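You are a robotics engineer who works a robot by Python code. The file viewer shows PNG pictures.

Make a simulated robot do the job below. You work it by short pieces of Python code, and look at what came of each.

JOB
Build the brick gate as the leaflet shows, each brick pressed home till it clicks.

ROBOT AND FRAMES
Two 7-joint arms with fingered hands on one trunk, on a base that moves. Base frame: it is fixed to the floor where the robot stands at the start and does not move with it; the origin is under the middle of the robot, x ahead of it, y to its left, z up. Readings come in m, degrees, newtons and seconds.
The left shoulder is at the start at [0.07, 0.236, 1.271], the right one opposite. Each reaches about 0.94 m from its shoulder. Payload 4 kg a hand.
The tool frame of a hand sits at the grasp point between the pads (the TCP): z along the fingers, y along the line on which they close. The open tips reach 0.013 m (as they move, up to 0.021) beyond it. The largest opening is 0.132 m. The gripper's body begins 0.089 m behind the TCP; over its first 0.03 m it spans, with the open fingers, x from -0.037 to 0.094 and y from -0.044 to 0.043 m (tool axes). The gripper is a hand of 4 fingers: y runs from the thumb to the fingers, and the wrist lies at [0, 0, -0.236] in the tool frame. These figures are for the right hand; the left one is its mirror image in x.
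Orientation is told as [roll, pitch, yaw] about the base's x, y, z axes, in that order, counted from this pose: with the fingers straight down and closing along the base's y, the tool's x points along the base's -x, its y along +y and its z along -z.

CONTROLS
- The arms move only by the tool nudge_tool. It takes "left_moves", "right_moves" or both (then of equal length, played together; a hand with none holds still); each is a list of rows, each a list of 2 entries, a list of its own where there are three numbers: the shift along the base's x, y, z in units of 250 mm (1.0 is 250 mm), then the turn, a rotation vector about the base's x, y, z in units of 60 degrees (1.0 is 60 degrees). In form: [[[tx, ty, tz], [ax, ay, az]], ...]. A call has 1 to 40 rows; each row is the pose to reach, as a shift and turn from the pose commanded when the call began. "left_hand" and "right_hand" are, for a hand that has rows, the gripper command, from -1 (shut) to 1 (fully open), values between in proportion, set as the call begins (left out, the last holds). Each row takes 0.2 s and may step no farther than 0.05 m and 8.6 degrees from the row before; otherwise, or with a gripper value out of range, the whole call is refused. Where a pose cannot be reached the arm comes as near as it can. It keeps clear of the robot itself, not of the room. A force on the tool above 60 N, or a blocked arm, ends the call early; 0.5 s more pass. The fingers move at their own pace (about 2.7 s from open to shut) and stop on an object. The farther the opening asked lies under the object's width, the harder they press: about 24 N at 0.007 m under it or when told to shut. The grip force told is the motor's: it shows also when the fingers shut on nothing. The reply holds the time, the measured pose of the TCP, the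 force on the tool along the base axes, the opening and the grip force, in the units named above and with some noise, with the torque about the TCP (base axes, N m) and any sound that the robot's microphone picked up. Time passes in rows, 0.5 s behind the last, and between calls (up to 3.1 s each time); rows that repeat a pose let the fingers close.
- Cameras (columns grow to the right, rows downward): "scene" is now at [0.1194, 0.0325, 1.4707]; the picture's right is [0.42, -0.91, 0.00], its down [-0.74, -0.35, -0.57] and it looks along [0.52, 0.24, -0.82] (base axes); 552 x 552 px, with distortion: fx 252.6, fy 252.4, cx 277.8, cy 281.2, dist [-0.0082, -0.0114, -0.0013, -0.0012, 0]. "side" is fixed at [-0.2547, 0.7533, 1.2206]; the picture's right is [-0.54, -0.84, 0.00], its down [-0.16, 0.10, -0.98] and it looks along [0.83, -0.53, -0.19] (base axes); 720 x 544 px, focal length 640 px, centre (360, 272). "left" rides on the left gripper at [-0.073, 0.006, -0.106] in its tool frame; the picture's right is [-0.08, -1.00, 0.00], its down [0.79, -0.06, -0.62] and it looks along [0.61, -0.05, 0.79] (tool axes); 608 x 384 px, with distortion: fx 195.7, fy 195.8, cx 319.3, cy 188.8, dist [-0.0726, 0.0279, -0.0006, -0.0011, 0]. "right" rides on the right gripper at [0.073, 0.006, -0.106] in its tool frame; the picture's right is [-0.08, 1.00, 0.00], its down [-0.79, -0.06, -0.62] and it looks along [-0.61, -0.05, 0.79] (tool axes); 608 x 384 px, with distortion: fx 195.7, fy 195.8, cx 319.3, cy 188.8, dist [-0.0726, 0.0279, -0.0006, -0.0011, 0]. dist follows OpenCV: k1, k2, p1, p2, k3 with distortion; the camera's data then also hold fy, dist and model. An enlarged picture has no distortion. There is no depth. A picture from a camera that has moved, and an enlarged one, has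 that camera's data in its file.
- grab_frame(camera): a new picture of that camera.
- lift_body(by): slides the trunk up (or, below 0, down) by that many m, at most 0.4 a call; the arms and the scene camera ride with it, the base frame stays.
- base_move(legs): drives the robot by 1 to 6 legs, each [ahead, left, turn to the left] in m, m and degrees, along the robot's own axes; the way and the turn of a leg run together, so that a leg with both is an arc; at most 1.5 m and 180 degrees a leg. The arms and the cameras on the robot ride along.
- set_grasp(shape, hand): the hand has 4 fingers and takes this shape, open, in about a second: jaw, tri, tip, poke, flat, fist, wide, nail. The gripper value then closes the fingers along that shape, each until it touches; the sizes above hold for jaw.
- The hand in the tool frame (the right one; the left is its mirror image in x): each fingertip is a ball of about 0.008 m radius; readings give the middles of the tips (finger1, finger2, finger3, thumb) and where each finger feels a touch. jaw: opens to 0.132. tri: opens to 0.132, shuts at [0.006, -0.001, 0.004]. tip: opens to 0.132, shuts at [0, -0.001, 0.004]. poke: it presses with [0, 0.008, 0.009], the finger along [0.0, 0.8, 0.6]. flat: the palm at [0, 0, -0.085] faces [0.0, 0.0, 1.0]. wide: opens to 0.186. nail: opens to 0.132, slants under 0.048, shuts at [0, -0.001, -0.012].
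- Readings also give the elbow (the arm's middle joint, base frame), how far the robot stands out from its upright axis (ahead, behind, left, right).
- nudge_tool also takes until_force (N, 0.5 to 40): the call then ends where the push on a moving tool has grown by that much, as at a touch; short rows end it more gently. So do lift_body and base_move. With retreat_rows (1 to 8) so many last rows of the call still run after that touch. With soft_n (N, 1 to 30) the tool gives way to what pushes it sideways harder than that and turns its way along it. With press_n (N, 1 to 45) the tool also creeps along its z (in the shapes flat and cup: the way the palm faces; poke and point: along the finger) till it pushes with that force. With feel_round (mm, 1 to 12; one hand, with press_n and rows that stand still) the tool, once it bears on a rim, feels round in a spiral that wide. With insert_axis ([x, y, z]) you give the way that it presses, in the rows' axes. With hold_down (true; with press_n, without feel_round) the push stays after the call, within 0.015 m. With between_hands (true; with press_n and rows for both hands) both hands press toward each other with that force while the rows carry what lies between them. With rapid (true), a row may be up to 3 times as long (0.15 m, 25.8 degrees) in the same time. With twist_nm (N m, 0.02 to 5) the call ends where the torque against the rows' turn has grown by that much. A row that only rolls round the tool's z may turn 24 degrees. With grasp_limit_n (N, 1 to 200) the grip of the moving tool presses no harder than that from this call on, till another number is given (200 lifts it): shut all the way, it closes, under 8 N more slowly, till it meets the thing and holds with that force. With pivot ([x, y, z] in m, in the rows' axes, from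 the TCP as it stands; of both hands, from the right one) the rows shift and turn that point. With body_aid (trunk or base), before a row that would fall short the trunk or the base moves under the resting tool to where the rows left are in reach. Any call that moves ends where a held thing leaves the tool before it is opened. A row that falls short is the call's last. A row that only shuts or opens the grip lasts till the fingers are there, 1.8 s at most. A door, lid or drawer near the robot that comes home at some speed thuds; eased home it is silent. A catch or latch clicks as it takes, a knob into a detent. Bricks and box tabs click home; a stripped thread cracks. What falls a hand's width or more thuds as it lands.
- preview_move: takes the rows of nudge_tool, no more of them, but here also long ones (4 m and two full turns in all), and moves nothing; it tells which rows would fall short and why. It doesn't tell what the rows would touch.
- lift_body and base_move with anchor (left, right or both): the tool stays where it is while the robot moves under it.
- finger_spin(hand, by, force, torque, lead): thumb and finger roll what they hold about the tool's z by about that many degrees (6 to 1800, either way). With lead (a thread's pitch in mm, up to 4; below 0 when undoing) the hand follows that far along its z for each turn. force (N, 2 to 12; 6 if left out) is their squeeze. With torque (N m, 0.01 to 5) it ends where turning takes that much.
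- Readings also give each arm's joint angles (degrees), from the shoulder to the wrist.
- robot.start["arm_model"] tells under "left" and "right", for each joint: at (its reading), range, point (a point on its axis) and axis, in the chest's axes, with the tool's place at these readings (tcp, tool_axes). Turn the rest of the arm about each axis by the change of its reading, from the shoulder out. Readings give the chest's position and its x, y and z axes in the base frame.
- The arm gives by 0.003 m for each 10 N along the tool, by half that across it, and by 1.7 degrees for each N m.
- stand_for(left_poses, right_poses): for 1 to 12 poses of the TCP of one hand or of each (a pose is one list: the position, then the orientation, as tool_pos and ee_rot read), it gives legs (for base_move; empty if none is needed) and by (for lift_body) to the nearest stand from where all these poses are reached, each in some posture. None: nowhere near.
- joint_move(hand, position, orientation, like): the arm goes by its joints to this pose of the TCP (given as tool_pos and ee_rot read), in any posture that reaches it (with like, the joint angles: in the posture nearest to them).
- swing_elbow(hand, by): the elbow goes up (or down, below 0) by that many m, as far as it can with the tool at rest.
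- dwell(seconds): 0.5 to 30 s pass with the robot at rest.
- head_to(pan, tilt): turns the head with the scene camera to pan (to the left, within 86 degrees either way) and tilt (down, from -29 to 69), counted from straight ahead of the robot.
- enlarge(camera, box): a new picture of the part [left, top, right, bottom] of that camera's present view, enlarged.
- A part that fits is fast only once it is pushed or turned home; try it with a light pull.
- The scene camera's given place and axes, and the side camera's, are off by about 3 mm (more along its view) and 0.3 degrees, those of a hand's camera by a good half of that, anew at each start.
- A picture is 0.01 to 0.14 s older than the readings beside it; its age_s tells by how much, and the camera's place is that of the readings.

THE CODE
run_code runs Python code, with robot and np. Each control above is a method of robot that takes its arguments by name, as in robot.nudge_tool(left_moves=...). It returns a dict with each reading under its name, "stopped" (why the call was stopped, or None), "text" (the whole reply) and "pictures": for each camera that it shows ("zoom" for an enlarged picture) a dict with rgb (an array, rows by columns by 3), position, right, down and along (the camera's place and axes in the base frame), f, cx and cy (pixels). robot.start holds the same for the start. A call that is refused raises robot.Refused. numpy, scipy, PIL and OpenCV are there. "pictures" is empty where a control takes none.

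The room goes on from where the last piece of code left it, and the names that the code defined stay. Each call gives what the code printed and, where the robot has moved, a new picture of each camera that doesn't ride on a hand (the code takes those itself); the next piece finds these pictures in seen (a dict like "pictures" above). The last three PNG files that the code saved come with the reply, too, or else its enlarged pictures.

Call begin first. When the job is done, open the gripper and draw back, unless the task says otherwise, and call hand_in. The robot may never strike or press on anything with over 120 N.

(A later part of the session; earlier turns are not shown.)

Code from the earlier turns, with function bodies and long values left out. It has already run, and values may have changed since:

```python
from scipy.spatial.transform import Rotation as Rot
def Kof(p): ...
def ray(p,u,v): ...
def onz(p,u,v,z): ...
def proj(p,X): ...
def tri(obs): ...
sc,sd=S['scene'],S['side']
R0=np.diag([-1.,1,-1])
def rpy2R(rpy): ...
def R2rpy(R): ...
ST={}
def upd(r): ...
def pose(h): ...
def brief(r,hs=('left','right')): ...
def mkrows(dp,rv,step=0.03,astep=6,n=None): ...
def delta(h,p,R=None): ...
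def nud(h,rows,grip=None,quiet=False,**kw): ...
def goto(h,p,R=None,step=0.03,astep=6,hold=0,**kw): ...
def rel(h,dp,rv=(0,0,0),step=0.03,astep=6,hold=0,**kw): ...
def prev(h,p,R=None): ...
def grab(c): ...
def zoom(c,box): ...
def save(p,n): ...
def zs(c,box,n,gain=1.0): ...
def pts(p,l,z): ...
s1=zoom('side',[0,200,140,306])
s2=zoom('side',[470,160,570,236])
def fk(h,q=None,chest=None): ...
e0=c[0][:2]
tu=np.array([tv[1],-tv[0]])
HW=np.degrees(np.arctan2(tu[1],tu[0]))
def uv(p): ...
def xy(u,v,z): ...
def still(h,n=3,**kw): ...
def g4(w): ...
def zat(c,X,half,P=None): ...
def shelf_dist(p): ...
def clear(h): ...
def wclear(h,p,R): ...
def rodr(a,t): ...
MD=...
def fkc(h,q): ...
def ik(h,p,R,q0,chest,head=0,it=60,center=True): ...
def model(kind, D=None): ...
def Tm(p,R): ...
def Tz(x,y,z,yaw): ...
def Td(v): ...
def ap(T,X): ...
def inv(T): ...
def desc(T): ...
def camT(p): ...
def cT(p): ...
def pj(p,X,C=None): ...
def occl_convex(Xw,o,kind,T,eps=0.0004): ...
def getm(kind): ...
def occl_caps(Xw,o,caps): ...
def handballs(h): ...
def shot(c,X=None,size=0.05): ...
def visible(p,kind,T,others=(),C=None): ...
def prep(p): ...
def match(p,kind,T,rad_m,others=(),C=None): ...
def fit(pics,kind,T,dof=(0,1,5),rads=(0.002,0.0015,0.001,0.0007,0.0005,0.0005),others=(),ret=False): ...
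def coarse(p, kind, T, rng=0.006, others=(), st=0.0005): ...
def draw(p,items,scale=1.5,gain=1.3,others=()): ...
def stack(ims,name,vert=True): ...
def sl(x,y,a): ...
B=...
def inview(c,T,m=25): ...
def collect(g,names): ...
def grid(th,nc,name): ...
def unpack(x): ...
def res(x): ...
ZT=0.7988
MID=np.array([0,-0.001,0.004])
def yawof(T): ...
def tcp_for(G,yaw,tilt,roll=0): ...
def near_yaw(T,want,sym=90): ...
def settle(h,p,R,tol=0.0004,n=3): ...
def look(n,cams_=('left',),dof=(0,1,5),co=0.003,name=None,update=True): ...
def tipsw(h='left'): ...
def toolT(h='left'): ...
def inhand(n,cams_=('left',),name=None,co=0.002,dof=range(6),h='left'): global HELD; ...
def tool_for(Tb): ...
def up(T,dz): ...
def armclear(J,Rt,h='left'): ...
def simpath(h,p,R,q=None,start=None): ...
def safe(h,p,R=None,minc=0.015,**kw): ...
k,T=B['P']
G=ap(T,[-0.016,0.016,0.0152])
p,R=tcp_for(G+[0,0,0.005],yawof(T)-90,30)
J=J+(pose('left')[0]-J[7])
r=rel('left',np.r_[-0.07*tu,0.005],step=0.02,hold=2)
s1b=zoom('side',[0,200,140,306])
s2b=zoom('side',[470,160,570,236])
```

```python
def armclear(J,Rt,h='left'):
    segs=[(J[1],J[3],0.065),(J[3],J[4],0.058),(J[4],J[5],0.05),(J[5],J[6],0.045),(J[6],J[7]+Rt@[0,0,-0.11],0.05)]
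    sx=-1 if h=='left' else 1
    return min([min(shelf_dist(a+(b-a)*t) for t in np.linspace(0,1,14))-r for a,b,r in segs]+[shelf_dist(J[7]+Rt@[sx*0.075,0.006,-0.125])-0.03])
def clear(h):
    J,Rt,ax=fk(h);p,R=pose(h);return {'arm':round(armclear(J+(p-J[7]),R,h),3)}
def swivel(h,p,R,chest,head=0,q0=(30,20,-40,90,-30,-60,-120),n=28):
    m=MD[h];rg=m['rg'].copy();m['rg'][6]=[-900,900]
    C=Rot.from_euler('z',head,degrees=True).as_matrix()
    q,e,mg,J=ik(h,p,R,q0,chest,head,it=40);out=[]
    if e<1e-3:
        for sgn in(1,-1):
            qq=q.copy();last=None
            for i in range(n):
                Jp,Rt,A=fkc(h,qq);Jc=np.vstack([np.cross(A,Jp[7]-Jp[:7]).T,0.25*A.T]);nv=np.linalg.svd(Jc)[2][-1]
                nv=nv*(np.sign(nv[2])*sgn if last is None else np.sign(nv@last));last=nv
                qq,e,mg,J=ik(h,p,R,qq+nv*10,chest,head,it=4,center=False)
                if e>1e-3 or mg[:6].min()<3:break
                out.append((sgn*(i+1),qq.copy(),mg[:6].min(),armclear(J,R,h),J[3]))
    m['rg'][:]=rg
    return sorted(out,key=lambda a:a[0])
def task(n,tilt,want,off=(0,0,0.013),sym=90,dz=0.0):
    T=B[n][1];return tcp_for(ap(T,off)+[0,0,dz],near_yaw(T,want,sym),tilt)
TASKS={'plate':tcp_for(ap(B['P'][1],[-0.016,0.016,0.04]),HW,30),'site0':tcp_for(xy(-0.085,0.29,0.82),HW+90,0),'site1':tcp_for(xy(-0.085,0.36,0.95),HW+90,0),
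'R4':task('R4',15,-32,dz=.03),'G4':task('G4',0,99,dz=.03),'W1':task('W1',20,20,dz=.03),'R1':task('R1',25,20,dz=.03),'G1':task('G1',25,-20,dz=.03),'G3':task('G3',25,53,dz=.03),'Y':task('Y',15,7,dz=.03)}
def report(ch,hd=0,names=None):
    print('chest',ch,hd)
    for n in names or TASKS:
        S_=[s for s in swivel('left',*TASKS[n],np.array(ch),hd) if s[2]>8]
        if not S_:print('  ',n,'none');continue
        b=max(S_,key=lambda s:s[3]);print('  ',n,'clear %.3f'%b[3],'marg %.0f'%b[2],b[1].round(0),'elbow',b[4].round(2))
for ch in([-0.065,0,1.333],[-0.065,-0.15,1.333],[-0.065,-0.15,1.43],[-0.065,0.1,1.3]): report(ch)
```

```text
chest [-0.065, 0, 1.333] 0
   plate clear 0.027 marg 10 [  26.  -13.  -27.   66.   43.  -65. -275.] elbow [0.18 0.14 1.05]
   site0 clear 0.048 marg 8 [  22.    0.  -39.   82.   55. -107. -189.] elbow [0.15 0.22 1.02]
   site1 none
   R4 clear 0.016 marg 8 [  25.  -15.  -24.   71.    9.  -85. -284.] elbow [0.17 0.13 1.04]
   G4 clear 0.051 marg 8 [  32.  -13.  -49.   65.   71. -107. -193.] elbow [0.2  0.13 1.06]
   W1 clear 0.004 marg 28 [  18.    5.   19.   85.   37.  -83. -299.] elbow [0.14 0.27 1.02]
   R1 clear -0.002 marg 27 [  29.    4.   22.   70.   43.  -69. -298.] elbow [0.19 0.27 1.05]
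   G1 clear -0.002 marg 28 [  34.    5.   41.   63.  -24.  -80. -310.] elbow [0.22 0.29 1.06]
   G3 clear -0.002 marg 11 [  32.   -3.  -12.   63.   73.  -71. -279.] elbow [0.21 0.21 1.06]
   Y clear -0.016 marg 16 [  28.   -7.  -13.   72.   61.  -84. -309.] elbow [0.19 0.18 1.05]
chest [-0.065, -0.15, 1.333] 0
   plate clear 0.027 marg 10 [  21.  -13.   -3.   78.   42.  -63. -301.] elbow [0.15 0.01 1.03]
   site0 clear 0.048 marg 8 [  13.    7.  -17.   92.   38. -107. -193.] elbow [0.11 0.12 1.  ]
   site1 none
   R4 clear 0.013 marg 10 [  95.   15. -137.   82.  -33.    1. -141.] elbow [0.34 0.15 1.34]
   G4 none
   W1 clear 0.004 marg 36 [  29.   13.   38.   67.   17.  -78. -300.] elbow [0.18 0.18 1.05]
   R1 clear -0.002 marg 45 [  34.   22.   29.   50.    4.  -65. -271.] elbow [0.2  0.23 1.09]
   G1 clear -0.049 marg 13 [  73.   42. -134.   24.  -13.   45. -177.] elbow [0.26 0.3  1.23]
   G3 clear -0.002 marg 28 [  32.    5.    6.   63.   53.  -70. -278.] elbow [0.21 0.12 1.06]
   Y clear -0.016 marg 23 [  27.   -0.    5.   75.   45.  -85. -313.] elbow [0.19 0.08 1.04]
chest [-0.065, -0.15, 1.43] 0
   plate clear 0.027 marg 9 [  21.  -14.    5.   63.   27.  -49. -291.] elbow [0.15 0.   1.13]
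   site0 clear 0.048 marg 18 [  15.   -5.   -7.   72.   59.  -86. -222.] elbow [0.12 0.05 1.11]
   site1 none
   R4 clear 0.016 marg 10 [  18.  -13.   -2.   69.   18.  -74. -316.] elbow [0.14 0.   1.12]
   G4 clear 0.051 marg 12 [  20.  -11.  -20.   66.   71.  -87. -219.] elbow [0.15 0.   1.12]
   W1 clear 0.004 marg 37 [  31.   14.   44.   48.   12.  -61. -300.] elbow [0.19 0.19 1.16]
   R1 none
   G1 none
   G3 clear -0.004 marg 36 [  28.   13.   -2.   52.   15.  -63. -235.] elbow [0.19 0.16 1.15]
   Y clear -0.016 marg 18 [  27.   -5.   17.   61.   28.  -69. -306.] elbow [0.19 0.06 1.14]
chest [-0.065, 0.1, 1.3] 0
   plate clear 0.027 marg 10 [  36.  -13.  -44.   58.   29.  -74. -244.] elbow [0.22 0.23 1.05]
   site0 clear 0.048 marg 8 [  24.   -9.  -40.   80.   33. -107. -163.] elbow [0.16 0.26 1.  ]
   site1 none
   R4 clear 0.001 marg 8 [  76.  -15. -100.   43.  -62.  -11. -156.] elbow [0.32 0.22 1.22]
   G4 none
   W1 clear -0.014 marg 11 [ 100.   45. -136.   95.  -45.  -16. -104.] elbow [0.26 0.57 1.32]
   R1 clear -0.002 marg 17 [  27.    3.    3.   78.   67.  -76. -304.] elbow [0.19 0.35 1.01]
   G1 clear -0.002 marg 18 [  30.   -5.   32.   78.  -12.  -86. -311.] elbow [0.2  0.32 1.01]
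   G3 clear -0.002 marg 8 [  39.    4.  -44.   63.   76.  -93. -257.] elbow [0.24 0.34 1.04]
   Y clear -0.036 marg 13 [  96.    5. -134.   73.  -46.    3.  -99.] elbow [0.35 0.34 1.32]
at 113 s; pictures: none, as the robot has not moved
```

```python
def onu(p,x,y,u0):
    C=cT(p);d=C[:3,:3]@np.array([(x-p['cx'])/p['f'],(y-p['cy'])/p['f'],1]);o=C[:3,3]
    t=(u0-uv(o)[0])/(d[:2]@tu);return o+t*d
sd['cam']='side'
for nm,(x_,y_) in dict(shelf2top=(530,14),shelf2bot=(535,25)).items():X=onu(sd,x_,y_,0);print(nm,uv(X),X[2])
def onzc(p,x,y,z):
    C=cT(p);d=C[:3,:3]@np.array([(x-p['cx'])/p['f'],(y-p['cy'])/p['f'],1]);return C[:3,3]+d*(z-C[2,3])/d[2]
for nm,(x_,y_) in dict(nr=(567,398.5),fl=(120.5,445),fr=(421,352.5)).items():print(nm,uv(onzc(sd,x_,y_,ZT)))
def segd(p,a,b):
    a=np.array(a);b=np.array(b);t=np.clip((p-a)@(b-a)/((b-a)@(b-a)),0,1);return np.linalg.norm(p-a-t*(b-a))
def shelf_dist(p):
    u=(p[0]-e0[0])*tu[0]+(p[1]-e0[1])*tu[1];z=p[2]
    d1=np.hypot(max(0,-u),max(0,1.109-z,z-1.14)); d2=np.hypot(max(0,-u),max(0,1.37-z))
    d3=segd(np.array([u,z]),(0.003,1.14),(0.10,1.38)) if not(z>1.14 and u>(z-1.14)*0.4) else 0
    return min(d1,d2,d3,0.21-u)
def tcp_for(G,yaw,tilt,roll=0):
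    R=Rot.from_euler('z',yaw,degrees=True).as_matrix()@Rot.from_euler('x',roll,degrees=True).as_matrix()@Rot.from_euler('y',-tilt,degrees=True).as_matrix()@R0
    return np.array(G)-R@MID,R
def task(n,tilt,want,off=(0,0,0.013),sym=90,dz=0.0,roll=0):
    T=B[n][1];return tcp_for(ap(T,off)+[0,0,dz],near_yaw(T,want,sym),tilt,roll)
TASKS={'plate':tcp_for(ap(B['P'][1],[-0.016,0.016,0.03]),HW,35),'site0':tcp_for(xy(-0.09,0.29,0.82),HW+90,0),'site1':tcp_for(xy(-0.09,0.36,0.94),HW+90,0),
'R4':task('R4',25,-32,dz=.02),'W1':task('W1',38,20,dz=.015),'R1':task('R1',42,20,dz=.015),'G1':task('G1',42,-20,dz=.015),'G3':task('G3',42,53,dz=.015),'Y':task('Y',30,7,dz=.015,off=(-0.045,0,0.01))}
def detail(ch,hd=0,names=None):
    print('chest',ch,hd)
    for n in names or TASKS:
        S_=swivel('left',*TASKS[n],np.array(ch),hd,q0=(70,30,-90,90,-50,-30,-120))
        print('  ',n,' | '.join('%d/%d/%d z%.2f:%.0f'%(s[1][2],s[1][4],s[1][5],s[4][2],s[3]*1000) for s in S_[::4]))
detail([-0.065,0,1.333]);detail([-0.065,-0.15,1.27]);detail([-0.065,0,1.2])
```

```text
shelf2top [0.     0.0963] 1.4456798645119344
shelf2bot [-0.    0.08] 1.4297553690373555
nr [-0.1327  0.1295]
fl [0.2023 0.7705]
fr [0.2075 0.132 ]
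chest [-0.065, 0, 1.333] 0
   plate -143/-39/-18 z1.30:29 | -118/-47/-32 z1.25:12 | -93/-47/-48 z1.18:3 | -67/-34/-63 z1.11:25 | -55/-14/-68 z1.07:55 | -47/9/-69 z1.04:55 | -37/31/-64 z1.03:55 | -21/45/-53 z1.04:55
   site0 -142/-37/9 z1.35:46 | -119/-58/-1 z1.28:30 | -87/-79/-21 z1.19:6
   site1 -143/-40/13 z1.46:41 | -120/-63/4 z1.38:41
   R4 -141/-24/-7 z1.33:44 | -117/-39/-16 z1.26:31 | -91/-50/-29 z1.19:18 | -59/-55/-49 z1.10:15 | -37/-48/-63 z1.05:40 | -26/-29/-72 z1.03:55 | -22/-3/-74 z1.02:55 | -19/22/-73 z1.03:55
   W1 -138/-20/-37 z1.31:57 | -108/-24/-40 z1.26:64 | -70/-27/-44 z1.21:74 | -41/-28/-48 z1.16:85 | -15/-25/-54 z1.09:85 | 2/-17/-59 z1.03:85 | 14/-3/-61 z1.00:85 | 25/11/-60 z0.99:85 | 40/22/-56 z1.02:85
   R1 -137/-27/-34 z1.29:5 | -108/-29/-41 z1.25:12 | -71/-27/-48 z1.19:29 | -43/-22/-53 z1.14:50 | -21/-11/-57 z1.08:61 | -5/2/-58 z1.03:61 | 8/17/-55 z1.01:61 | 25/26/-49 z1.01:61 | 47/29/-40 z1.05:59
   G1 -139/7/10 z1.28:18 | -109/-7/10 z1.24:14 | -71/-24/6 z1.20:10 | -42/-38/0 z1.15:10 | -13/-49/-12 z1.11:20 | 12/-57/-30 z1.07:44 | 37/-57/-50 z1.05:54 | 56/-47/-66 z1.05:54 | 66/-25/-74 z1.07:54
   G3 -137/-61/-26 z1.28:-13 | -110/-67/-44 z1.23:-27 | -83/-67/-62 z1.17:-26 | -59/-49/-78 z1.12:2 | -52/-23/-82 z1.09:37 | -52/5/-83 z1.07:57 | -51/34/-81 z1.06:57 | -44/57/-74 z1.04:57 | -25/68/-58 z1.03:57 | 0/66/-38 z1.04:57
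   Y -142/-34/-29 z1.33:49 | -116/-44/-39 z1.26:41 | -88/-50/-48 z1.18:38 | -55/-50/-61 z1.10:50 | -36/-38/-69 z1.04:80 | -26/-17/-73 z1.01:82 | -23/7/-74 z1.00:82 | -19/31/-71 z0.99:82 | -8/48/-64 z1.00:82
chest [-0.065, -0.15, 1.27] 0
   plate -142/-34/-23 z1.31:22 | -116/-45/-33 z1.24:13 | -88/-52/-44 z1.16:8 | -54/-53/-59 z1.07:20 | -33/-42/-69 z1.01:50 | -24/-21/-74 z0.97:55 | -20/4/-75 z0.96:55 | -17/29/-72 z0.95:55 | -7/48/-65 z0.96:55
   site0 -141/-44/6 z1.33:42 | -115/-64/-2 z1.26:30
   site1 -143/-54/14 z1.41:41 | -109/-78/4 z1.31:41
   R4 -141/-23/-8 z1.32:42 | -115/-41/-15 z1.25:34 | -80/-58/-27 z1.15:22 | -52/-71/-40 z1.07:15
   W1 -138/-20/-19 z1.26:80 | -107/-25/-22 z1.23:82 | -69/-30/-25 z1.20:83 | -38/-34/-28 z1.17:85 | -8/-40/-36 z1.10:85 | 14/-43/-48 z1.03:85 | 31/-38/-59 z0.97:85 | 42/-21/-66 z0.95:85 | 48/0/-68 z0.96:85
   R1 -138/-21/-19 z1.26:26 | -107/-26/-24 z1.22:30 | -68/-30/-30 z1.17:38 | -37/-32/-36 z1.13:50 | -9/-30/-45 z1.07:60 | 11/-21/-53 z1.01:61 | 25/-6/-57 z0.98:61 | 37/10/-56 z0.98:61 | 52/24/-51 z1.01:61
   G1 -141/13/34 z1.22:38 | -116/-8/34 z1.20:24 | -90/-27/31 z1.18:9 | -58/-49/22 z1.16:-4 | -50/-58/19 z1.17:-8
   G3 -142/-51/-27 z1.28:-13 | -114/-59/-40 z1.22:-21 | -85/-62/-53 z1.17:-18 | -51/-56/-68 z1.10:4 | -33/-38/-76 z1.05:39 | -27/-12/-79 z1.02:57 | -25/15/-78 z1.00:57 | -22/41/-75 z0.98:57 | -10/59/-65 z0.97:57 | 10/61/-48 z0.98:57
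   Y -139/-31/-26 z1.30:58 | -110/-42/-32 z1.23:56 | -72/-52/-39 z1.15:55 | -42/-60/-47 z1.09:57 | -15/-67/-59 z1.01:67 | 5/-66/-72 z0.96:82 | 14/-47/-79 z0.94:82 | 13/-20/-81 z0.93:82 | 10/8/-81 z0.93:82
chest [-0.065, 0, 1.2] 0
   plate -140/-44/-11 z1.28:38 | -116/-60/-25 z1.22:19 | -84/-73/-47 z1.11:-5 | -58/-77/-66 z1.04:-10 | -39/-67/-81 z0.98:15 | -35/-42/-86 z0.94:53 | -38/-12/-87 z0.93:55 | -43/17/-87 z0.93:55 | -46/47/-85 z0.93:55
   site0 -141/-37/18 z1.33:52 | -120/-62/9 z1.26:46
   site1 -139/-45/27 z1.41:41 | -111/-75/16 z1.31:41
   R4 -143/-23/0 z1.32:52 | -121/-44/-7 z1.25:44 | -90/-65/-23 z1.14:22 | -64/-79/-40 z1.06:4
   W1 -138/-41/-35 z1.24:57 | -108/-48/-39 z1.19:58 | -70/-54/-43 z1.14:59 | -40/-60/-48 z1.09:61 | -11/-67/-56 z1.02:68 | 10/-73/-69 z0.93:85 | 23/-61/-78 z0.89:85 | 24/-35/-81 z0.87:85 | 20/-6/-82 z0.87:85
   R1 -138/-43/-33 z1.24:5 | -108/-50/-41 z1.18:6 | -70/-55/-48 z1.12:11 | -40/-57/-56 z1.06:21 | -13/-54/-66 z1.00:44 | 1/-38/-73 z0.94:61 | 5/-13/-76 z0.91:61 | 5/12/-76 z0.89:61 | 7/37/-73 z0.89:61
   G1 -138/-11/9 z1.22:16 | -108/-24/6 z1.18:13 | -69/-37/2 z1.13:10 | -39/-49/-4 z1.08:10 | -11/-63/-17 z1.02:17 | 13/-75/-36 z0.97:38
   G3 -140/-67/-17 z1.26:-3
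   Y -142/-41/-21 z1.31:60 | -117/-59/-30 z1.23:49 | -82/-78/-42 z1.11:34
at 113 s; pictures: none, as the robot has not moved
```

```python
def swing(h,z,minc=0.03):
    # check the whole swivel first
    p,R=pose(h);q=np.array(ST[h+'_joint angles']);hd=ST['robot x, y, heading'][2]
    J,_,_=fkc(h,q);ch=p-Rot.from_euler('z',hd,degrees=True).apply(J[7])
    S_=swivel(h,p,R,ch,hd,q0=q,n=40);z0=ST[h+'_elbow'][2]
    cs=[s[3] for s in S_ if min(z,z0)-0.02<s[4][2]<max(z,z0)+0.02]
    print('swing: least clearance',round(min(cs),3),'z range',round(min(s[4][2] for s in S_),2),round(max(s[4][2] for s in S_),2))
    if min(cs)<minc: raise RuntimeError('swing too near')
    r=upd(robot.swing_elbow(hand=h,by=round(z-z0,3)));brief(r,(h,));print('  q',ST[h+'_joint angles'],clear(h));return r
p,R=tcp_for(xy(-0.06,0.33,0.87),HW,35)
safe('left',p,R)
swing('left',1.04)
```

```text
left pos [0.4655, 0.1127, 0.8724] rot [-0.6, -34.8, 8.9] F [0.1, 0.7, 0.4] T [-0.03, -0.01, -0.01] w 0.0465 gf 0.0 elbow [0.3038, 0.371, 1.2239]
t 114.6 stopped None ["left joints allow a turn about the tool's z of: [100.0, -360.0]"]
  q [71.5, 27.7, -103.3, 107.7, -70.1, -57.1, -95.0] clear 0.087 expected 0.086
swing: least clearance 0.087 z range 0.99 1.35
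left pos [0.4642, 0.1138, 0.8743] rot [-0.4, -34.9, 8.8] F [0.1, -0.7, -0.2] T [-0.02, -0.05, 0.0] w 0.0465 gf 0.0 elbow [0.1376, 0.3776, 1.0443]
t 116.8 stopped None []
  q [21.1, 27.2, -45.3, 110.4, -47.0, -82.7, -165.6] {'arm': np.float64(0.086)}
at 117 s; pictures: scene, side
```

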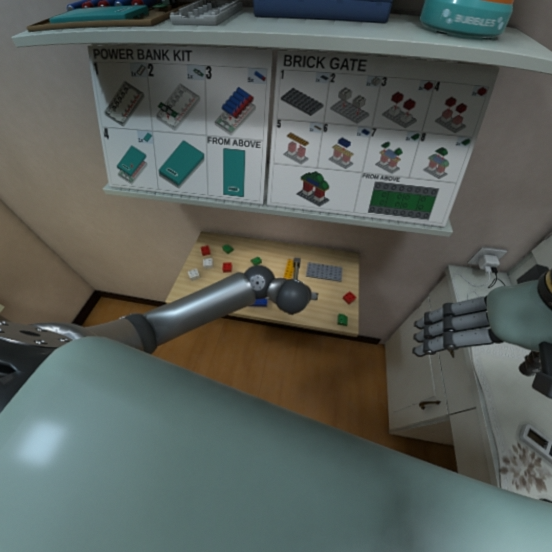

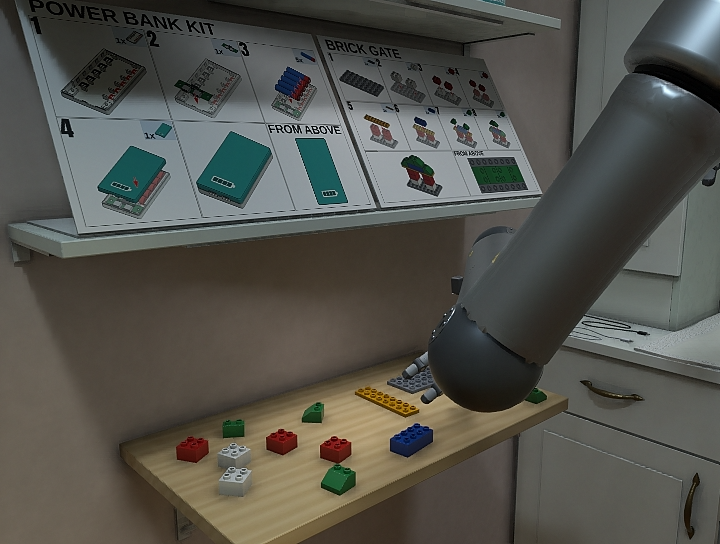

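```python
def chest_for(h):
    p,R=pose(h);hd=ST['robot x, y, heading'][2];J,_,_=fkc(h,np.array(ST[h+'_joint angles']));return p-Rot.from_euler('z',hd,degrees=True).apply(J[7]),hd
def wrap(q):
    q=np.array(q,float);q[6]=(q[6]+180)%360-180;return q
def simjoint(h,q1,n=20,show=False):
    ch,hd=chest_for(h);C=Rot.from_euler('z',hd,degrees=True).as_matrix();q0=np.array(ST[h+'_joint angles']);cl=[];lo=[]
    for s in np.linspace(0,1,n):
        J,Rt,A=fkc(h,q0+(q1-q0)*s);J=J@C.T+ch;Rt=C@Rt
        tp=J[7]+np.array([[.025,.11,.01],[-.025,.11,.01],[0,-.05,.013],[-.095,0,-.09]])@Rt.T
        cl.append(min(armclear(J,Rt,h),min(shelf_dist(t) for t in tp)-0.01));lo.append(tp[:,2].min())
        if show:print(J[7].round(3),round(cl[-1],3),round(lo[-1],3))
    return round(min(cl),3),round(min(lo),3)
def posture(h,p,R,j5,low=True):
    ch,hd=chest_for(h);S_=swivel(h,p,R,ch,hd,q0=(30,10,-30,90,-10,-70,-200) if low else (90,30,-120,90,-50,-10,-100))
    S_=[s for s in S_ if (s[1][2]>-70)==low];s=min(S_,key=lambda s:abs(s[1][4]-j5));return wrap(s[1]),s[3]
p,R=tcp_for(xy(-0.10,0.36,0.94),HW,35);safe('left',p,R)
p,R=tcp_for(xy(-0.09,0.33,0.93),HW,35)
q1,c=posture('left',p,R,25);print(q1,c,simjoint('left',q1,12,True))
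for G in(ap(B['P'][1],[-0.016,0.016,0.015]),xy(-0.106,0.30,0.815)):
    ch,hd=chest_for('left');q,e,mg,J=ik('left',*tcp_for(G,HW,35),q1,ch,hd,center=False);print(q.round(0),e,armclear(J,R),J[3])
```

```text
left pos [0.4236, 0.1338, 0.9428] rot [0.2, -34.9, 9.0] F [0.4, 1.1, -0.3] T [-0.03, 0.0, 0.01] w 0.0465 gf 0.0 elbow [0.3367, 0.3178, 1.371]
t 121.1 stopped None ["left joints allow a turn about the tool's z of: [110.0, -240.0]"]
  q [99.2, 18.0, -127.1, 124.5, -71.6, -43.5, -63.4] clear 0.083 expected 0.084
[0.424 0.134 0.943] 0.075 0.92
[0.399 0.057 0.926] 0.096 0.865
[ 0.382 -0.009  0.929] 0.112 0.855
[ 0.374 -0.06   0.945] 0.135 0.868
[ 0.378 -0.094  0.967] 0.13 0.916
[ 0.391 -0.108  0.988] 0.133 0.97
[ 0.41  -0.103  1.004] 0.137 0.968
[ 0.431 -0.081  1.01 ] 0.062 0.963
[ 0.448 -0.045  1.005] 0.026 0.958
[0.456 0.001 0.988] 0.042 0.951
[0.453 0.053 0.964] 0.08 0.94
[0.437 0.106 0.933] 0.071 0.911
[ 23.0546  31.0451 -61.2583 122.2873  25.3349 -94.4663 137.2607] 0.0769405686376755 (np.float64(0.026), np.float64(0.855))
[ 28.   1. -44.  69.  18. -66. 125.] 2.3861866987144443e-16 0.06767483852348147 [0.1861 0.2192 1.0367]
[ 25.  28. -75. 107.  24. -81. 150.] 4.29040593416288e-16 0.15753828721262164 [0.1421 0.3732 1.0455]
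at 121 s; pictures: scene, side
```

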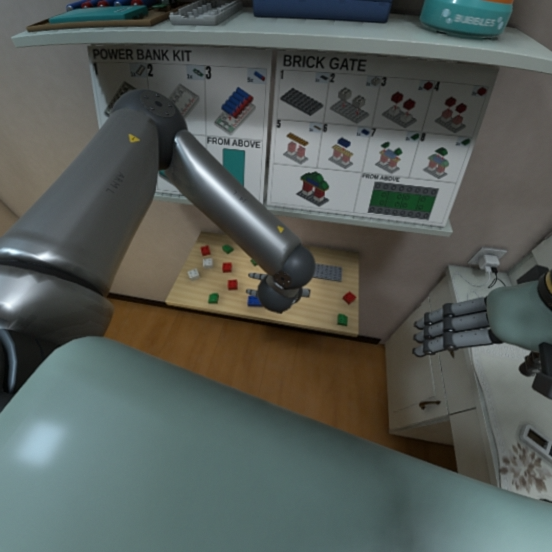

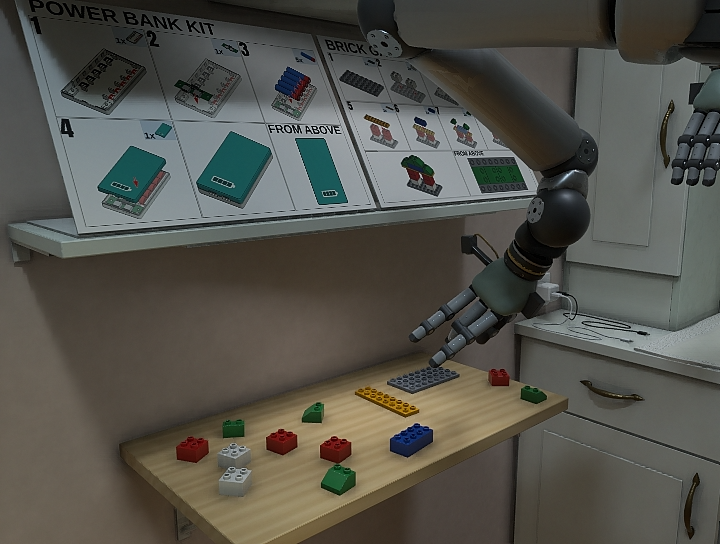

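```python
TASKS={'plate':tcp_for(ap(B['P'][1],[-0.016,0.016,0.03]),HW,36),'plate_end':tcp_for(xy(-0.106,0.30,0.815),HW,36),
'R4':task('R4',25,-32,dz=.02),'W1':task('W1',40,20,dz=.015,roll=8),'R1':task('R1',42,20,dz=.015,roll=8),'G1':task('G1',42,-20,dz=.015,roll=8),'G3':task('G3',42,53,dz=.015,roll=8),'Y':task('Y',30,7,dz=.015,off=(-0.045,0,0.01))}
def worst(ch,names,hd=0):
    s=''
    for n in names:
        S_=swivel('left',*TASKS[n],np.array(ch),hd,q0=(70,30,-90,60,-40,-30,-120),n=24)
        if not S_: s+=' %s:none'%n;continue
        nat=[x for x in S_ if -140<x[1][2]<-85] or S_
        s+=' %s:%.0f/%.0f(j4 %.0f,m%.0f)'%(n,1000*min(x[3] for x in S_),1000*min(x[3] for x in nat),nat[0][1][3],max(x[2] for x in nat))
    print(ch,s)
for x_ in(-0.15,-0.22):
  for y_ in(-0.2,-0.05,0.1):
    for z_ in(1.12,1.25):
        worst([x_,y_,z_],['plate','R1','G1','G3'])
```

```text
[-0.15, -0.2, 1.12]  plate:24/33(j4 80,m30) R1:22/22(j4 47,m38) G1:45/45(j4 23,m17) G3:-21/-21(j4 55,m17)
[-0.15, -0.2, 1.25]  plate:32/32(j4 71,m40) R1:24/24(j4 27,m22) G1:none G3:-17/-17(j4 40,m29)
[-0.15, -0.05, 1.12]  plate:11/27(j4 72,m27) R1:5/5(j4 70,m27) G1:25/27(j4 67,m46) G3:-21/-21(j4 57,m11)
[-0.15, -0.05, 1.25]  plate:22/22(j4 61,m33) R1:5/5(j4 60,m40) G1:25/27(j4 54,m49) G3:-28/-28(j4 41,m18)
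[-0.15, 0.1, 1.12]  plate:14/25(j4 44,m10) R1:-16/-16(j4 79,m17) G1:19/20(j4 83,m45) G3:none
[-0.15, 0.1, 1.25]  plate:28/29(j4 20,m6) R1:-12/-12(j4 68,m27) G1:22/22(j4 72,m57) G3:-25/-25(j4 9,m7)
[-0.22, -0.2, 1.12]  plate:40/42(j4 57,m32) R1:none G1:none G3:21/21(j4 8,m36)
[-0.22, -0.2, 1.25]  plate:46/46(j4 43,m38) R1:none G1:none G3:none
[-0.22, -0.05, 1.12]  plate:34/37(j4 44,m25) R1:15/15(j4 44,m31) G1:19/24(j4 41,m33) G3:0/0(j4 10,m33)
[-0.22, -0.05, 1.25]  plate:45/45(j4 6,m15) R1:20/20(j4 19,m17) G1:none G3:none
[-0.22, 0.1, 1.12]  plate:none R1:-2/-2(j4 55,m21) G1:23/25(j4 63,m45) G3:29/29(j4 11,m21)
[-0.22, 0.1, 1.25]  plate:none R1:3/3(j4 40,m34) G1:25/26(j4 48,m43) G3:none
at 121 s; pictures: none, as the robot has not moved
```

```python
ch,hd=chest_for('left')
for n in TASKS:
    S_=swivel('left',*TASKS[n],ch,hd,q0=(30,10,-30,90,-10,-70,-200),n=30)
    print('  ',n,' | '.join('j2 %d j3 %d j7 %d:%.0f'%(s[1][1],s[1][2],(s[1][6]+180)%360-180,s[3]*1000) for s in S_[::4] if s[1][2]>-90))
p,R=tcp_for(xy(-0.13,0.56,0.94),HW,35);safe('left',p,R)
p,R=tcp_for(xy(-0.10,0.56,0.93),HW,40)
q1,c=posture('left',p,R,15);print(q1,c,simjoint('left',q1,12,True))
```

```text
plate j2 12 j3 -70 j7 -162:27 | j2 10 j3 -57 j7 168:59 | j2 3 j3 -47 j7 131:59 | j2 -5 j3 -36 j7 101:59 | j2 -19 j3 -19 j7 73:60
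   plate_end j2 -17 j3 -25 j7 55:159 | j2 2 j3 -45 j7 74:159 | j2 16 j3 -65 j7 98:159 | j2 25 j3 -76 j7 127:159 | j2 29 j3 -77 j7 156:159 | j2 30 j3 -75 j7 -170:159 | j2 28 j3 -77 j7 -142:159 | j2 25 j3 -87 j7 -113:150
   R4 j2 10 j3 -66 j7 176:13 | j2 5 j3 -43 j7 153:30 | j2 -3 j3 -27 j7 117:55 | j2 -10 j3 -23 j7 88:55 | j2 -17 j3 -20 j7 59:55
   W1 j2 61 j3 -81 j7 -149:65 | j2 58 j3 -52 j7 -166:81 | j2 49 j3 -28 j7 170:89 | j2 33 j3 -8 j7 133:89 | j2 17 j3 1 j7 102:89 | j2 1 j3 14 j7 71:89 | j2 -15 j3 33 j7 43:89
   R1 j2 53 j3 -83 j7 -141:4 | j2 51 j3 -56 j7 -161:26 | j2 44 j3 -34 j7 172:56 | j2 32 j3 -16 j7 135:59 | j2 19 j3 -4 j7 105:59 | j2 4 j3 11 j7 75:59 | j2 -9 j3 33 j7 49:56
   G1 j2 59 j3 -77 j7 153:25 | j2 54 j3 -46 j7 139:27 | j2 43 j3 -17 j7 121:35 | j2 25 j3 14 j7 96:57 | j2 11 j3 37 j7 72:57 | j2 0 j3 55 j7 45:57 | j2 -8 j3 65 j7 15:57 | j2 -11 j3 72 j7 -13:49 | j2 -11 j3 82 j7 -42:12 | j2 -7 j3 98 j7 -70:-16
   G3 j2 -19 j3 9 j7 70:34 | j2 -7 j3 -16 j7 85:56 | j2 4 j3 -40 j7 103:56 | j2 15 j3 -54 j7 129:56 | j2 21 j3 -55 j7 156:56 | j2 23 j3 -52 j7 -170:43 | j2 22 j3 -52 j7 -144:10 | j2 21 j3 -62 j7 -117:-16 | j2 18 j3 -85 j7 -96:-34
   Y j2 36 j3 -86 j7 -135:38 | j2 33 j3 -59 j7 -155:47 | j2 26 j3 -38 j7 178:74 | j2 17 j3 -26 j7 141:82 | j2 10 j3 -23 j7 112:82 | j2 0 j3 -19 j7 81:82 | j2 -14 j3 -7 j7 51:82
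left pos [0.3605, 0.3274, 0.9436] rot [-0.1, -34.9, 9.0] F [1.0, -0.7, -0.4] T [-0.03, 0.09, 0.01] w 0.0466 gf 0.0 elbow [0.0911, 0.5698, 1.3152]
t 124.5 stopped None ["left joints allow a turn about the tool's z of: [40.0, -300.0]"]
  q [83.2, 78.9, -117.0, 138.0, -40.3, -54.5, -134.6] clear 0.115 expected 0.114
[0.36  0.327 0.944] 0.105 0.921
[0.364 0.324 0.942] 0.103 0.919
[0.367 0.321 0.941] 0.102 0.917
[0.37  0.318 0.94 ] 0.1 0.915
[0.374 0.317 0.939] 0.099 0.914
[0.377 0.317 0.938] 0.097 0.913
[0.379 0.317 0.937] 0.096 0.912
[0.382 0.318 0.936] 0.094 0.911
[0.385 0.32  0.935] 0.093 0.91
[0.387 0.323 0.934] 0.092 0.91
[0.389 0.327 0.934] 0.09 0.909
[0.391 0.332 0.933] 0.089 0.909
[  31.137    79.3415  -66.685   133.3349  -26.5016  -57.0238 -156.3354] 0.09947564229309086 (np.float64(0.089), np.float64(0.909))
at 124 s; pictures: scene, side
```

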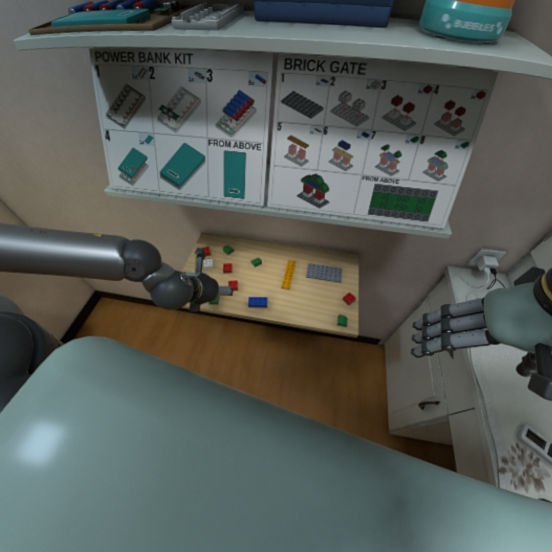

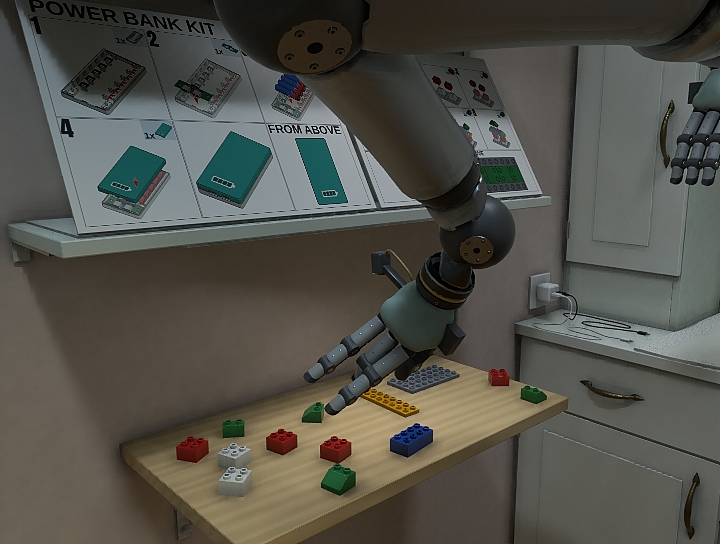

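```python
def posture(h,p,R,j7):
    ch,hd=chest_for(h);S_=swivel(h,p,R,ch,hd,q0=(30,10,-30,90,-10,-70,-200),n=45)
    s=min(S_,key=lambda s:abs(wrap(s[1])[6]-j7));return wrap(s[1]),s[3]
for pp in(tcp_for(xy(-0.08,0.56,0.90),HW,40),tcp_for(xy(-0.10,0.50,0.92),HW,40)):
    q1,c=posture('left',*pp,110);print(q1,c,simjoint('left',q1,14,True))
```

```text
[0.36  0.327 0.944] 0.105 0.921
[0.393 0.272 0.959] 0.087 0.908
[0.417 0.209 0.976] 0.084 0.9
[0.434 0.145 0.998] 0.09 0.909
[0.446 0.088 1.026] 0.06 0.931
[0.457 0.045 1.058] 0.037 0.973
[0.47  0.019 1.089] 0.023 1.037
[0.487 0.015 1.115] 0.015 1.071
[0.506 0.033 1.128] 0.014 1.092
[0.523 0.072 1.122] -0.005 1.074
[0.53  0.127 1.095] -0.01 1.045
[0.52  0.194 1.045] -0.01 1.006
[0.482 0.266 0.978] 0.032 0.954
[0.411 0.335 0.903] 0.092 0.879
[-16.3778  -4.1586  21.908  126.6419 -29.1075 -68.0848 108.3809] 0.0923256388985509 (-0.01, np.float64(0.879))
[0.36  0.327 0.944] 0.105 0.921
[0.38  0.282 0.949] 0.1 0.897
[0.395 0.233 0.956] 0.111 0.881
[0.405 0.184 0.965] 0.13 0.88
[0.412 0.139 0.977] 0.117 0.889
[0.418 0.102 0.991] 0.111 0.917
[0.425 0.076 1.006] 0.114 0.965
[0.434 0.063 1.02 ] 0.117 0.998
[0.444 0.065 1.028] 0.056 0.99
[0.453 0.082 1.027] 0.008 0.98
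[0.457 0.113 1.016] -0.003 0.97
[0.453 0.157 0.994] 0.034 0.957
[0.436 0.211 0.962] 0.08 0.939
[0.401 0.273 0.923] 0.094 0.899
[-20.5249  20.3794  -7.3468 132.5793   5.2179 -72.4732 113.0153] 0.1023002857754528 (np.float64(-0.003), np.float64(0.88))
at 124 s; pictures: none, as the robot has not moved
```

```python
def jpose(h,q):
    ch,hd=chest_for(h);C=Rot.from_euler('z',hd,degrees=True).as_matrix();J,Rt,A=fkc(h,q);return C@J[7]+ch,C@Rt
def jgo(h,q,minc=0.04):
    c,lo=simjoint(h,np.array(q,float),25);print('joint path clearance',c,'lowest',lo)
    if c<minc or lo<0.84: raise RuntimeError('joint path')
    p,R=jpose(h,q)
    r=upd(robot.joint_move(hand=h,position=[float(a) for a in p],orientation=[float(a) for a in R2rpy(R)],like=[float(a) for a in q]));brief(r,(h,));print('  asked',np.round(q),'got',ST[h+'_joint angles'],clear(h))
    if r['stopped']:raise RuntimeError(r['stopped'])
q1,c=posture('left',*tcp_for(xy(-0.13,0.48,0.92),HW,35),125);print(q1,c)
qa=q1.copy();qa[6]=-150
print(simjoint('left',qa,12,True))
keep=list(ST['left_joint angles'])
```

```text
[-19.526   24.6533 -12.0097 135.5836   1.6097 -80.1208 122.4602] 0.11814487627035655
[0.36  0.327 0.944] 0.105 0.921
[0.38  0.278 0.949] 0.097 0.918
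[0.393 0.226 0.956] 0.094 0.915
[0.401 0.175 0.966] 0.095 0.913
[0.407 0.131 0.978] 0.097 0.913
[0.412 0.1   0.992] 0.099 0.915
[0.418 0.083 1.003] 0.099 0.918
[0.424 0.085 1.009] 0.099 0.918
[0.428 0.104 1.005] 0.095 0.912
[0.425 0.139 0.988] 0.102 0.899
[0.409 0.189 0.96 ] 0.13 0.878
[0.374 0.248 0.923] 0.168 0.851
(np.float64(0.094), np.float64(0.851))
at 124 s; pictures: none, as the robot has not moved
```

```python
QLOW=q1.copy()
jgo('left',qa)
qb=np.array(ST['left_joint angles']);qb[6]=QLOW[6];print(simjoint('left',qb,12,True))
jgo('left',qb)
```

```text
joint path clearance 0.094 lowest 0.851
left pos [0.3739, 0.2486, 0.9237] rot [-35.0, -1.4, 97.0] F [0.2, 0.2, 0.3] T [0.02, -0.01, -0.01] w 0.0466 gf 0.2 elbow [-0.0771, 0.3748, 1.0232]
t 129.1 stopped None []
  asked [ -20.   25.  -12.  136.    2.  -80. -150.] got [-19.7, 24.9, -11.5, 136.2, 0.5, -80.5, -148.7] {'arm': np.float64(0.168)}
[0.374 0.249 0.924] 0.168 0.852
[0.374 0.249 0.924] 0.168 0.851
[0.374 0.249 0.924] 0.168 0.862
[0.374 0.248 0.924] 0.168 0.882
[0.374 0.248 0.924] 0.168 0.908
[0.374 0.248 0.924] 0.151 0.898
[0.374 0.248 0.924] 0.129 0.889
[0.374 0.248 0.924] 0.123 0.885
[0.374 0.249 0.924] 0.123 0.885
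[0.374 0.249 0.924] 0.132 0.891
[0.374 0.249 0.924] 0.12 0.901
[0.374 0.249 0.924] 0.111 0.903
(np.float64(0.111), np.float64(0.851))
joint path clearance 0.111 lowest 0.851
left pos [0.3734, 0.2489, 0.9245] rot [1.1, -35.2, 7.5] F [0.6, -0.6, 0.4] T [0.0, -0.04, -0.01] w 0.0466 gf 0.1 elbow [-0.069, 0.3846, 1.0304]
t 135.1 stopped None []
  asked [-20.  25. -12. 136.   0. -80. 122.] got [-19.2, 26.8, -12.6, 136.5, 0.6, -80.7, 124.5] {'arm': np.float64(0.119)}
at 135 s; pictures: scene, side
```

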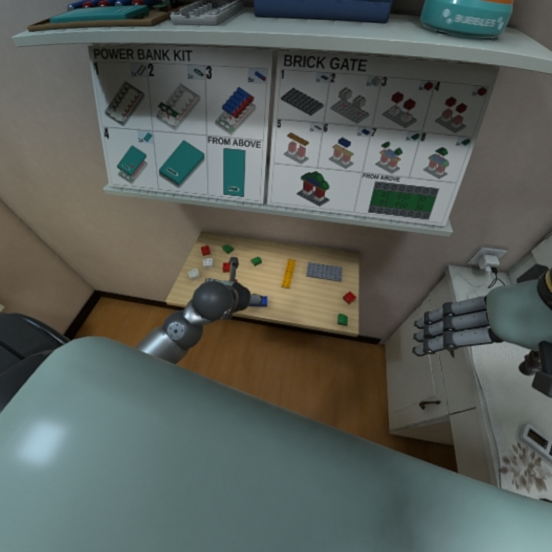

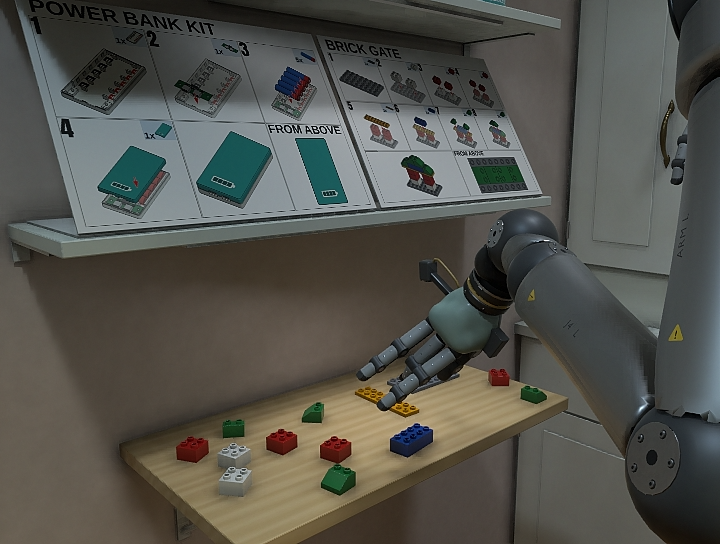

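```python
def creep(h,p,R=None,seg=0.04,aseg=12,minc=0.03,verbose=False,**kw):
    p0,R0_=pose(h);dp,rv=delta(h,p,R);n=max(1,int(np.ceil(max(np.linalg.norm(dp)/seg,np.linalg.norm(rv)/aseg))));cs=[]
    for i in range(1,n+1):
        r=safe(h,p0+dp*i/n,Rot.from_rotvec(rv*i/n,degrees=True).as_matrix()@R0_,minc=minc,quiet=True,step=0.02,**kw);kw.pop('grip',None)
        c=clear(h)['arm'];cs.append(c)
        if verbose:print('  ',ST[h+'_joint angles'],ST[h+'_elbow'],c)
        if 'leant' in r['text']: brief(r,(h,));raise RuntimeError('leant')
        if c<minc-0.01: raise RuntimeError('near the shelf %.3f'%c)
    print('at',ST[h+'_tool_pos'],ST[h+'_ee_rot'],'q',ST[h+'_joint angles'],'least clearance',min(cs))
    return r
k,T=B['P'];G=ap(T,[-0.016,0.016,0.0152])
creep('left',*tcp_for(xy(-0.03,0.27,0.86),HW,35),seg=0.06,verbose=True)
creep('left',*tcp_for(G+[0,0,0.015],yawof(T)-90,35),verbose=True)
```

```text
[-6.6, 33.7, -27.8, 130.7, 2.1, -82.9, 136.7] [-0.0063, 0.417, 1.035] 0.104
   [5.7, 34.4, -40.4, 124.3, 2.8, -84.5, 144.6] [0.0573, 0.4134, 1.0394] 0.09
   [13.2, 30.4, -47.6, 117.5, 3.6, -84.8, 147.6] [0.0916, 0.3913, 1.0361] 0.083
   [20.0, 25.4, -53.6, 109.3, 4.9, -84.7, 149.9] [0.1305, 0.3621, 1.0338] 0.077
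   [25.2, 19.1, -57.6, 99.5, 6.2, -82.8, 150.6] [0.1607, 0.3217, 1.0378] 0.081
at [0.5071, 0.0542, 0.8606] [0.3, -34.9, 8.8] q [25.2, 19.1, -57.6, 99.5, 6.2, -82.8, 150.6] least clearance 0.077
   [26.6, 15.0, -54.7, 91.9, 5.1, -79.3, 148.2] [0.1727, 0.3009, 1.0364] 0.081
   [28.8, 10.7, -51.5, 82.3, 3.9, -74.1, 145.9] [0.1847, 0.2755, 1.0388] 0.074
   [32.8, 7.6, -50.9, 73.4, 0.9, -70.0, 147.7] [0.2059, 0.2586, 1.0532] 0.055
at [0.6131, 0.039, 0.8342] [0.0, -35.4, 8.9] q [32.8, 7.6, -50.9, 73.4, 0.9, -70.0, 147.7] least clearance 0.055
at 144 s; pictures: scene, side
```

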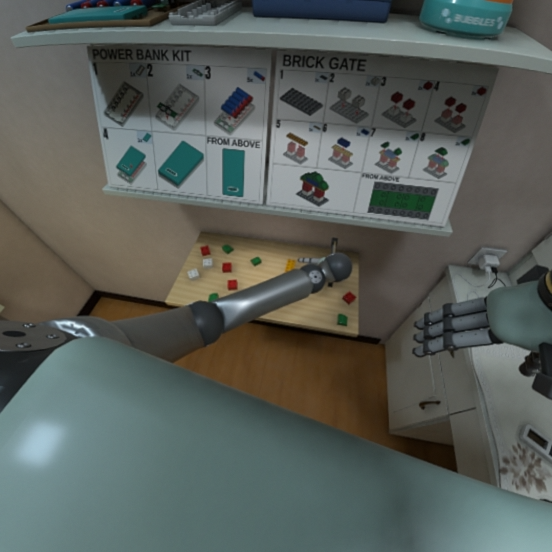

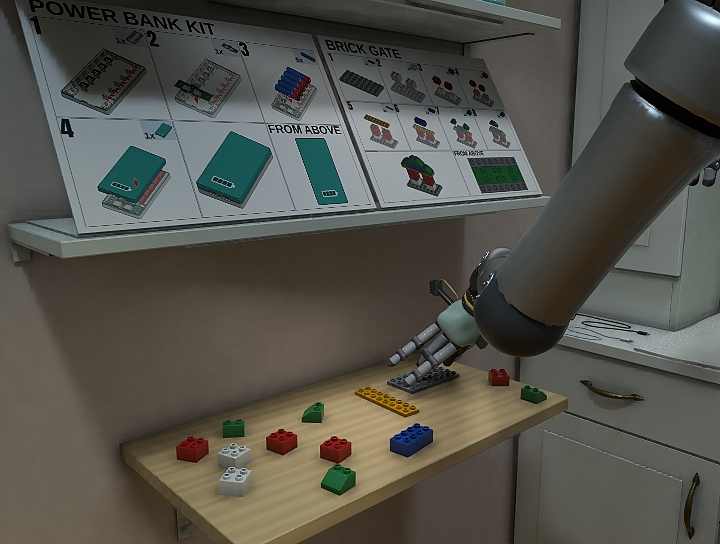

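```python
T,ps=look('P',dof=(0,1,2,5),name='a.png');G=ap(T,[-0.016,0.016,0.0152]);print(ap(inv(T),tipsw())*1000)
p,R=tcp_for(G+[0,0,0.005],yawof(T)-90,35,roll=1.5);goto('left',p,R,step=0.005,until_force=4,quiet=True);settle('left',p,R);print(ap(inv(T),tipsw())*1000)
r=rel('left',[0,0,-0.01],step=0.001,until_force=4);print(ap(inv(T),tipsw())*1000)
r=still('left',3)
```

```text
P seen [629.54  55.84 800.53   0.     0.    98.97] moved [0.9 1.  1.7] (727, 0.2)
[[ 88.5104   6.704   57.3142]
 [ 16.5225  16.1745  29.4256]
 [ 89.258   43.9221  29.7598]
 [-47.0759  17.5067  31.3583]]
[[ 87.7974   7.942   48.3283]
 [ 16.5459  17.6625  18.6893]
 [ 89.228   45.4401  21.1836]
 [-47.0821  18.9442  18.9937]]
left pos [0.6133, 0.039, 0.8221] rot [1.6, -35.1, 8.1] F [0.0, -1.2, 1.0] T [-0.04, -0.03, 0.0] w 0.0456 gf 0.0 elbow [0.2045, 0.2538, 1.0537]
t 149.6 stopped stopped in row 7 (left hand): the force on the tool changed by as much as was asked; the commanded pose now lies on the row's line, as far along as the tool got ['left_touch: [-, -, -, [0.0059, -0.0364, 0.0138]]', "left joints allow a turn about the tool's z of: [360.0, -70.0]", "stopped in row 7 (left hand): the force on the tool changed by as much as was asked; the commanded pose now lies on the row's line, as far along as the tool got"]
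[[ 87.9392   6.6019  47.4907]
 [ 16.5862  16.0627  18.0124]
 [ 89.2336  43.9608  20.1479]
 [-46.117   16.005   17.44  ]]
left pos [0.6136, 0.0391, 0.822] rot [1.6, -35.1, 8.1] F [-1.1, 0.6, 2.8] T [-0.09, -0.01, -0.01] w 0.0458 gf 0.1 elbow [0.2106, 0.2518, 1.0534]
t 150.2 stopped None ['left_mean force: [-0.83, 0.26, 2.27]', 'left_touch: [-, -, -, [0.0064, -0.0356, 0.0149]]', 'right_mean force: [0.09, 0.12, 0.29]', "left joints allow a turn about the tool's z of: [360.0, -70.0]"]
at 150 s; pictures: scene, side, a.png
```

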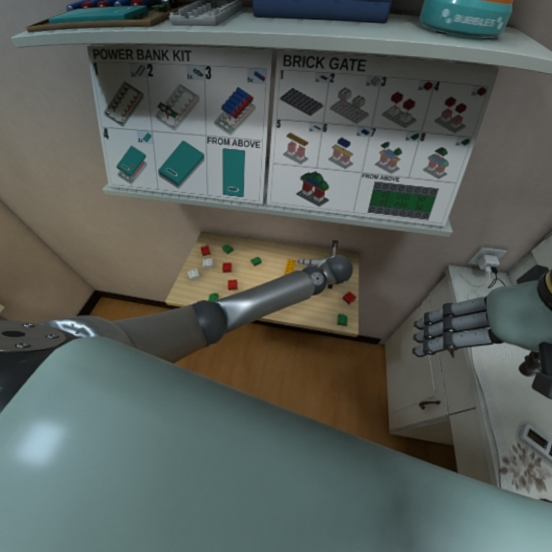

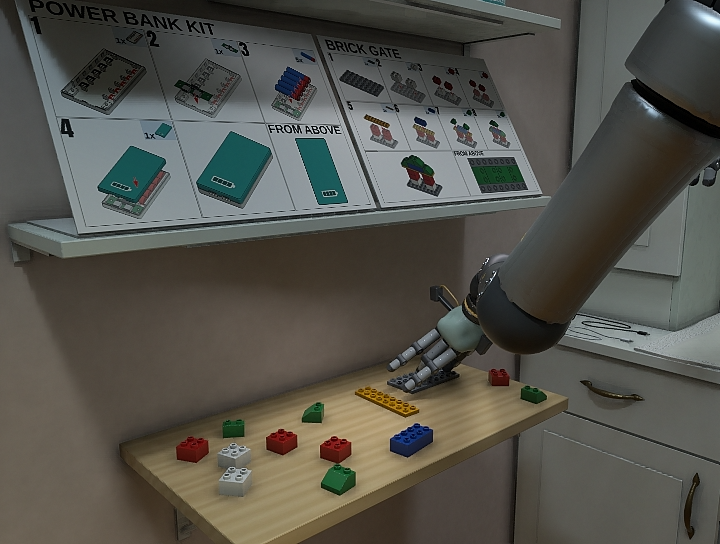

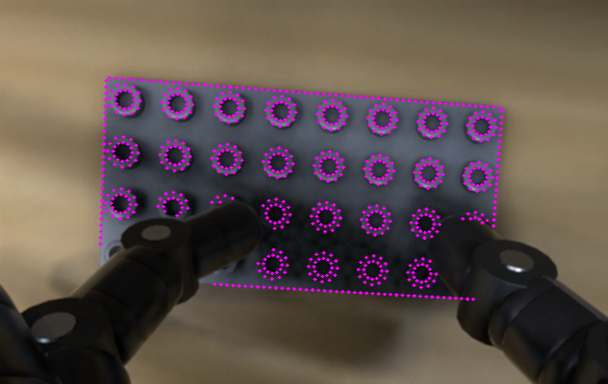

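```python
piv=list(tipsw()[3]-pose('left')[0])
r=rel('left',[0,0,0],rv=np.r_[tu,0]*-2.8,astep=0.5,hold=3,pivot=piv);print(ap(inv(T),tipsw())*1000)
T0=B['P'][1].copy()
r=rel('left',np.r_[-tu*0.008,0],step=0.001,until_force=6);r=still('left',3)
B['P']=('p84',T0.copy());B['P'][1][:2,3]-=tu*0.004
T,ps=look('P',dof=(0,1,2,5),name='a.png',co=0.006);print(uv(T[:3,3]),uv(T0[:3,3]),ap(inv(T),tipsw())*1000)
```

```text
left pos [0.6112, 0.039, 0.821] rot [-1.5, -35.1, 9.8] F [-0.7, 0.6, 2.8] T [0.07, 0.0, 0.01] w 0.0458 gf 0.0 elbow [0.2029, 0.2553, 1.0497]
t 152.1 stopped None ['left_mean force: [-0.24, 0.19, 2.15]', 'left_touch: [-, [0.0042, 0.0309, 0.0144], -, -]', 'right_mean force: [-0.11, -0.29, 0.04]', "left joints allow a turn about the tool's z of: [360.0, -70.0]"]
[[ 89.296    8.5275  41.8501]
 [ 16.7223  18.0929  15.5578]
 [ 89.4332  45.8859  14.4762]
 [-46.0401  18.5195  17.9749]]
left pos [0.6066, 0.0352, 0.8209] rot [-1.5, -35.3, 9.8] F [0.8, 1.1, 1.9] T [0.01, -0.03, 0.02] w 0.0461 gf 0.0 elbow [0.1982, 0.2572, 1.0472]
t 154.0 stopped None ['left_touch: [-, [0.0059, 0.0339, 0.0111], -, [0.0065, -0.0324, 0.0097]]', "left joints allow a turn about the tool's z of: [360.0, -70.0]"]
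left pos [0.6064, 0.035, 0.8212] rot [-1.5, -35.3, 9.8] F [1.8, 0.4, 3.7] T [0.1, 0.0, -0.01] w 0.0458 gf 0.1 elbow [0.1982, 0.2572, 1.0472]
t 154.8 stopped None ['left_mean force: [0.74, 0.12, 3.06]', 'left_touch: [-, [0.0058, 0.033, 0.0121], -, -]', 'right_mean force: [0.21, -0.09, 0.19]', "left joints allow a turn about the tool's z of: [360.0, -70.0]"]
P seen [624.89  53.4  799.78   0.     0.    99.57] moved [-0.7 -1.8 -0.7] (755, 0.21)
[0.0854 0.2499] [0.0904 0.2516] [[ 87.8719   8.0774  42.8465]
 [ 15.4026  18.3097  16.5173]
 [ 88.4003  45.3365  15.3425]
 [-47.4548  20.137   18.4119]]
at 155 s; pictures: scene, side, a.png
```

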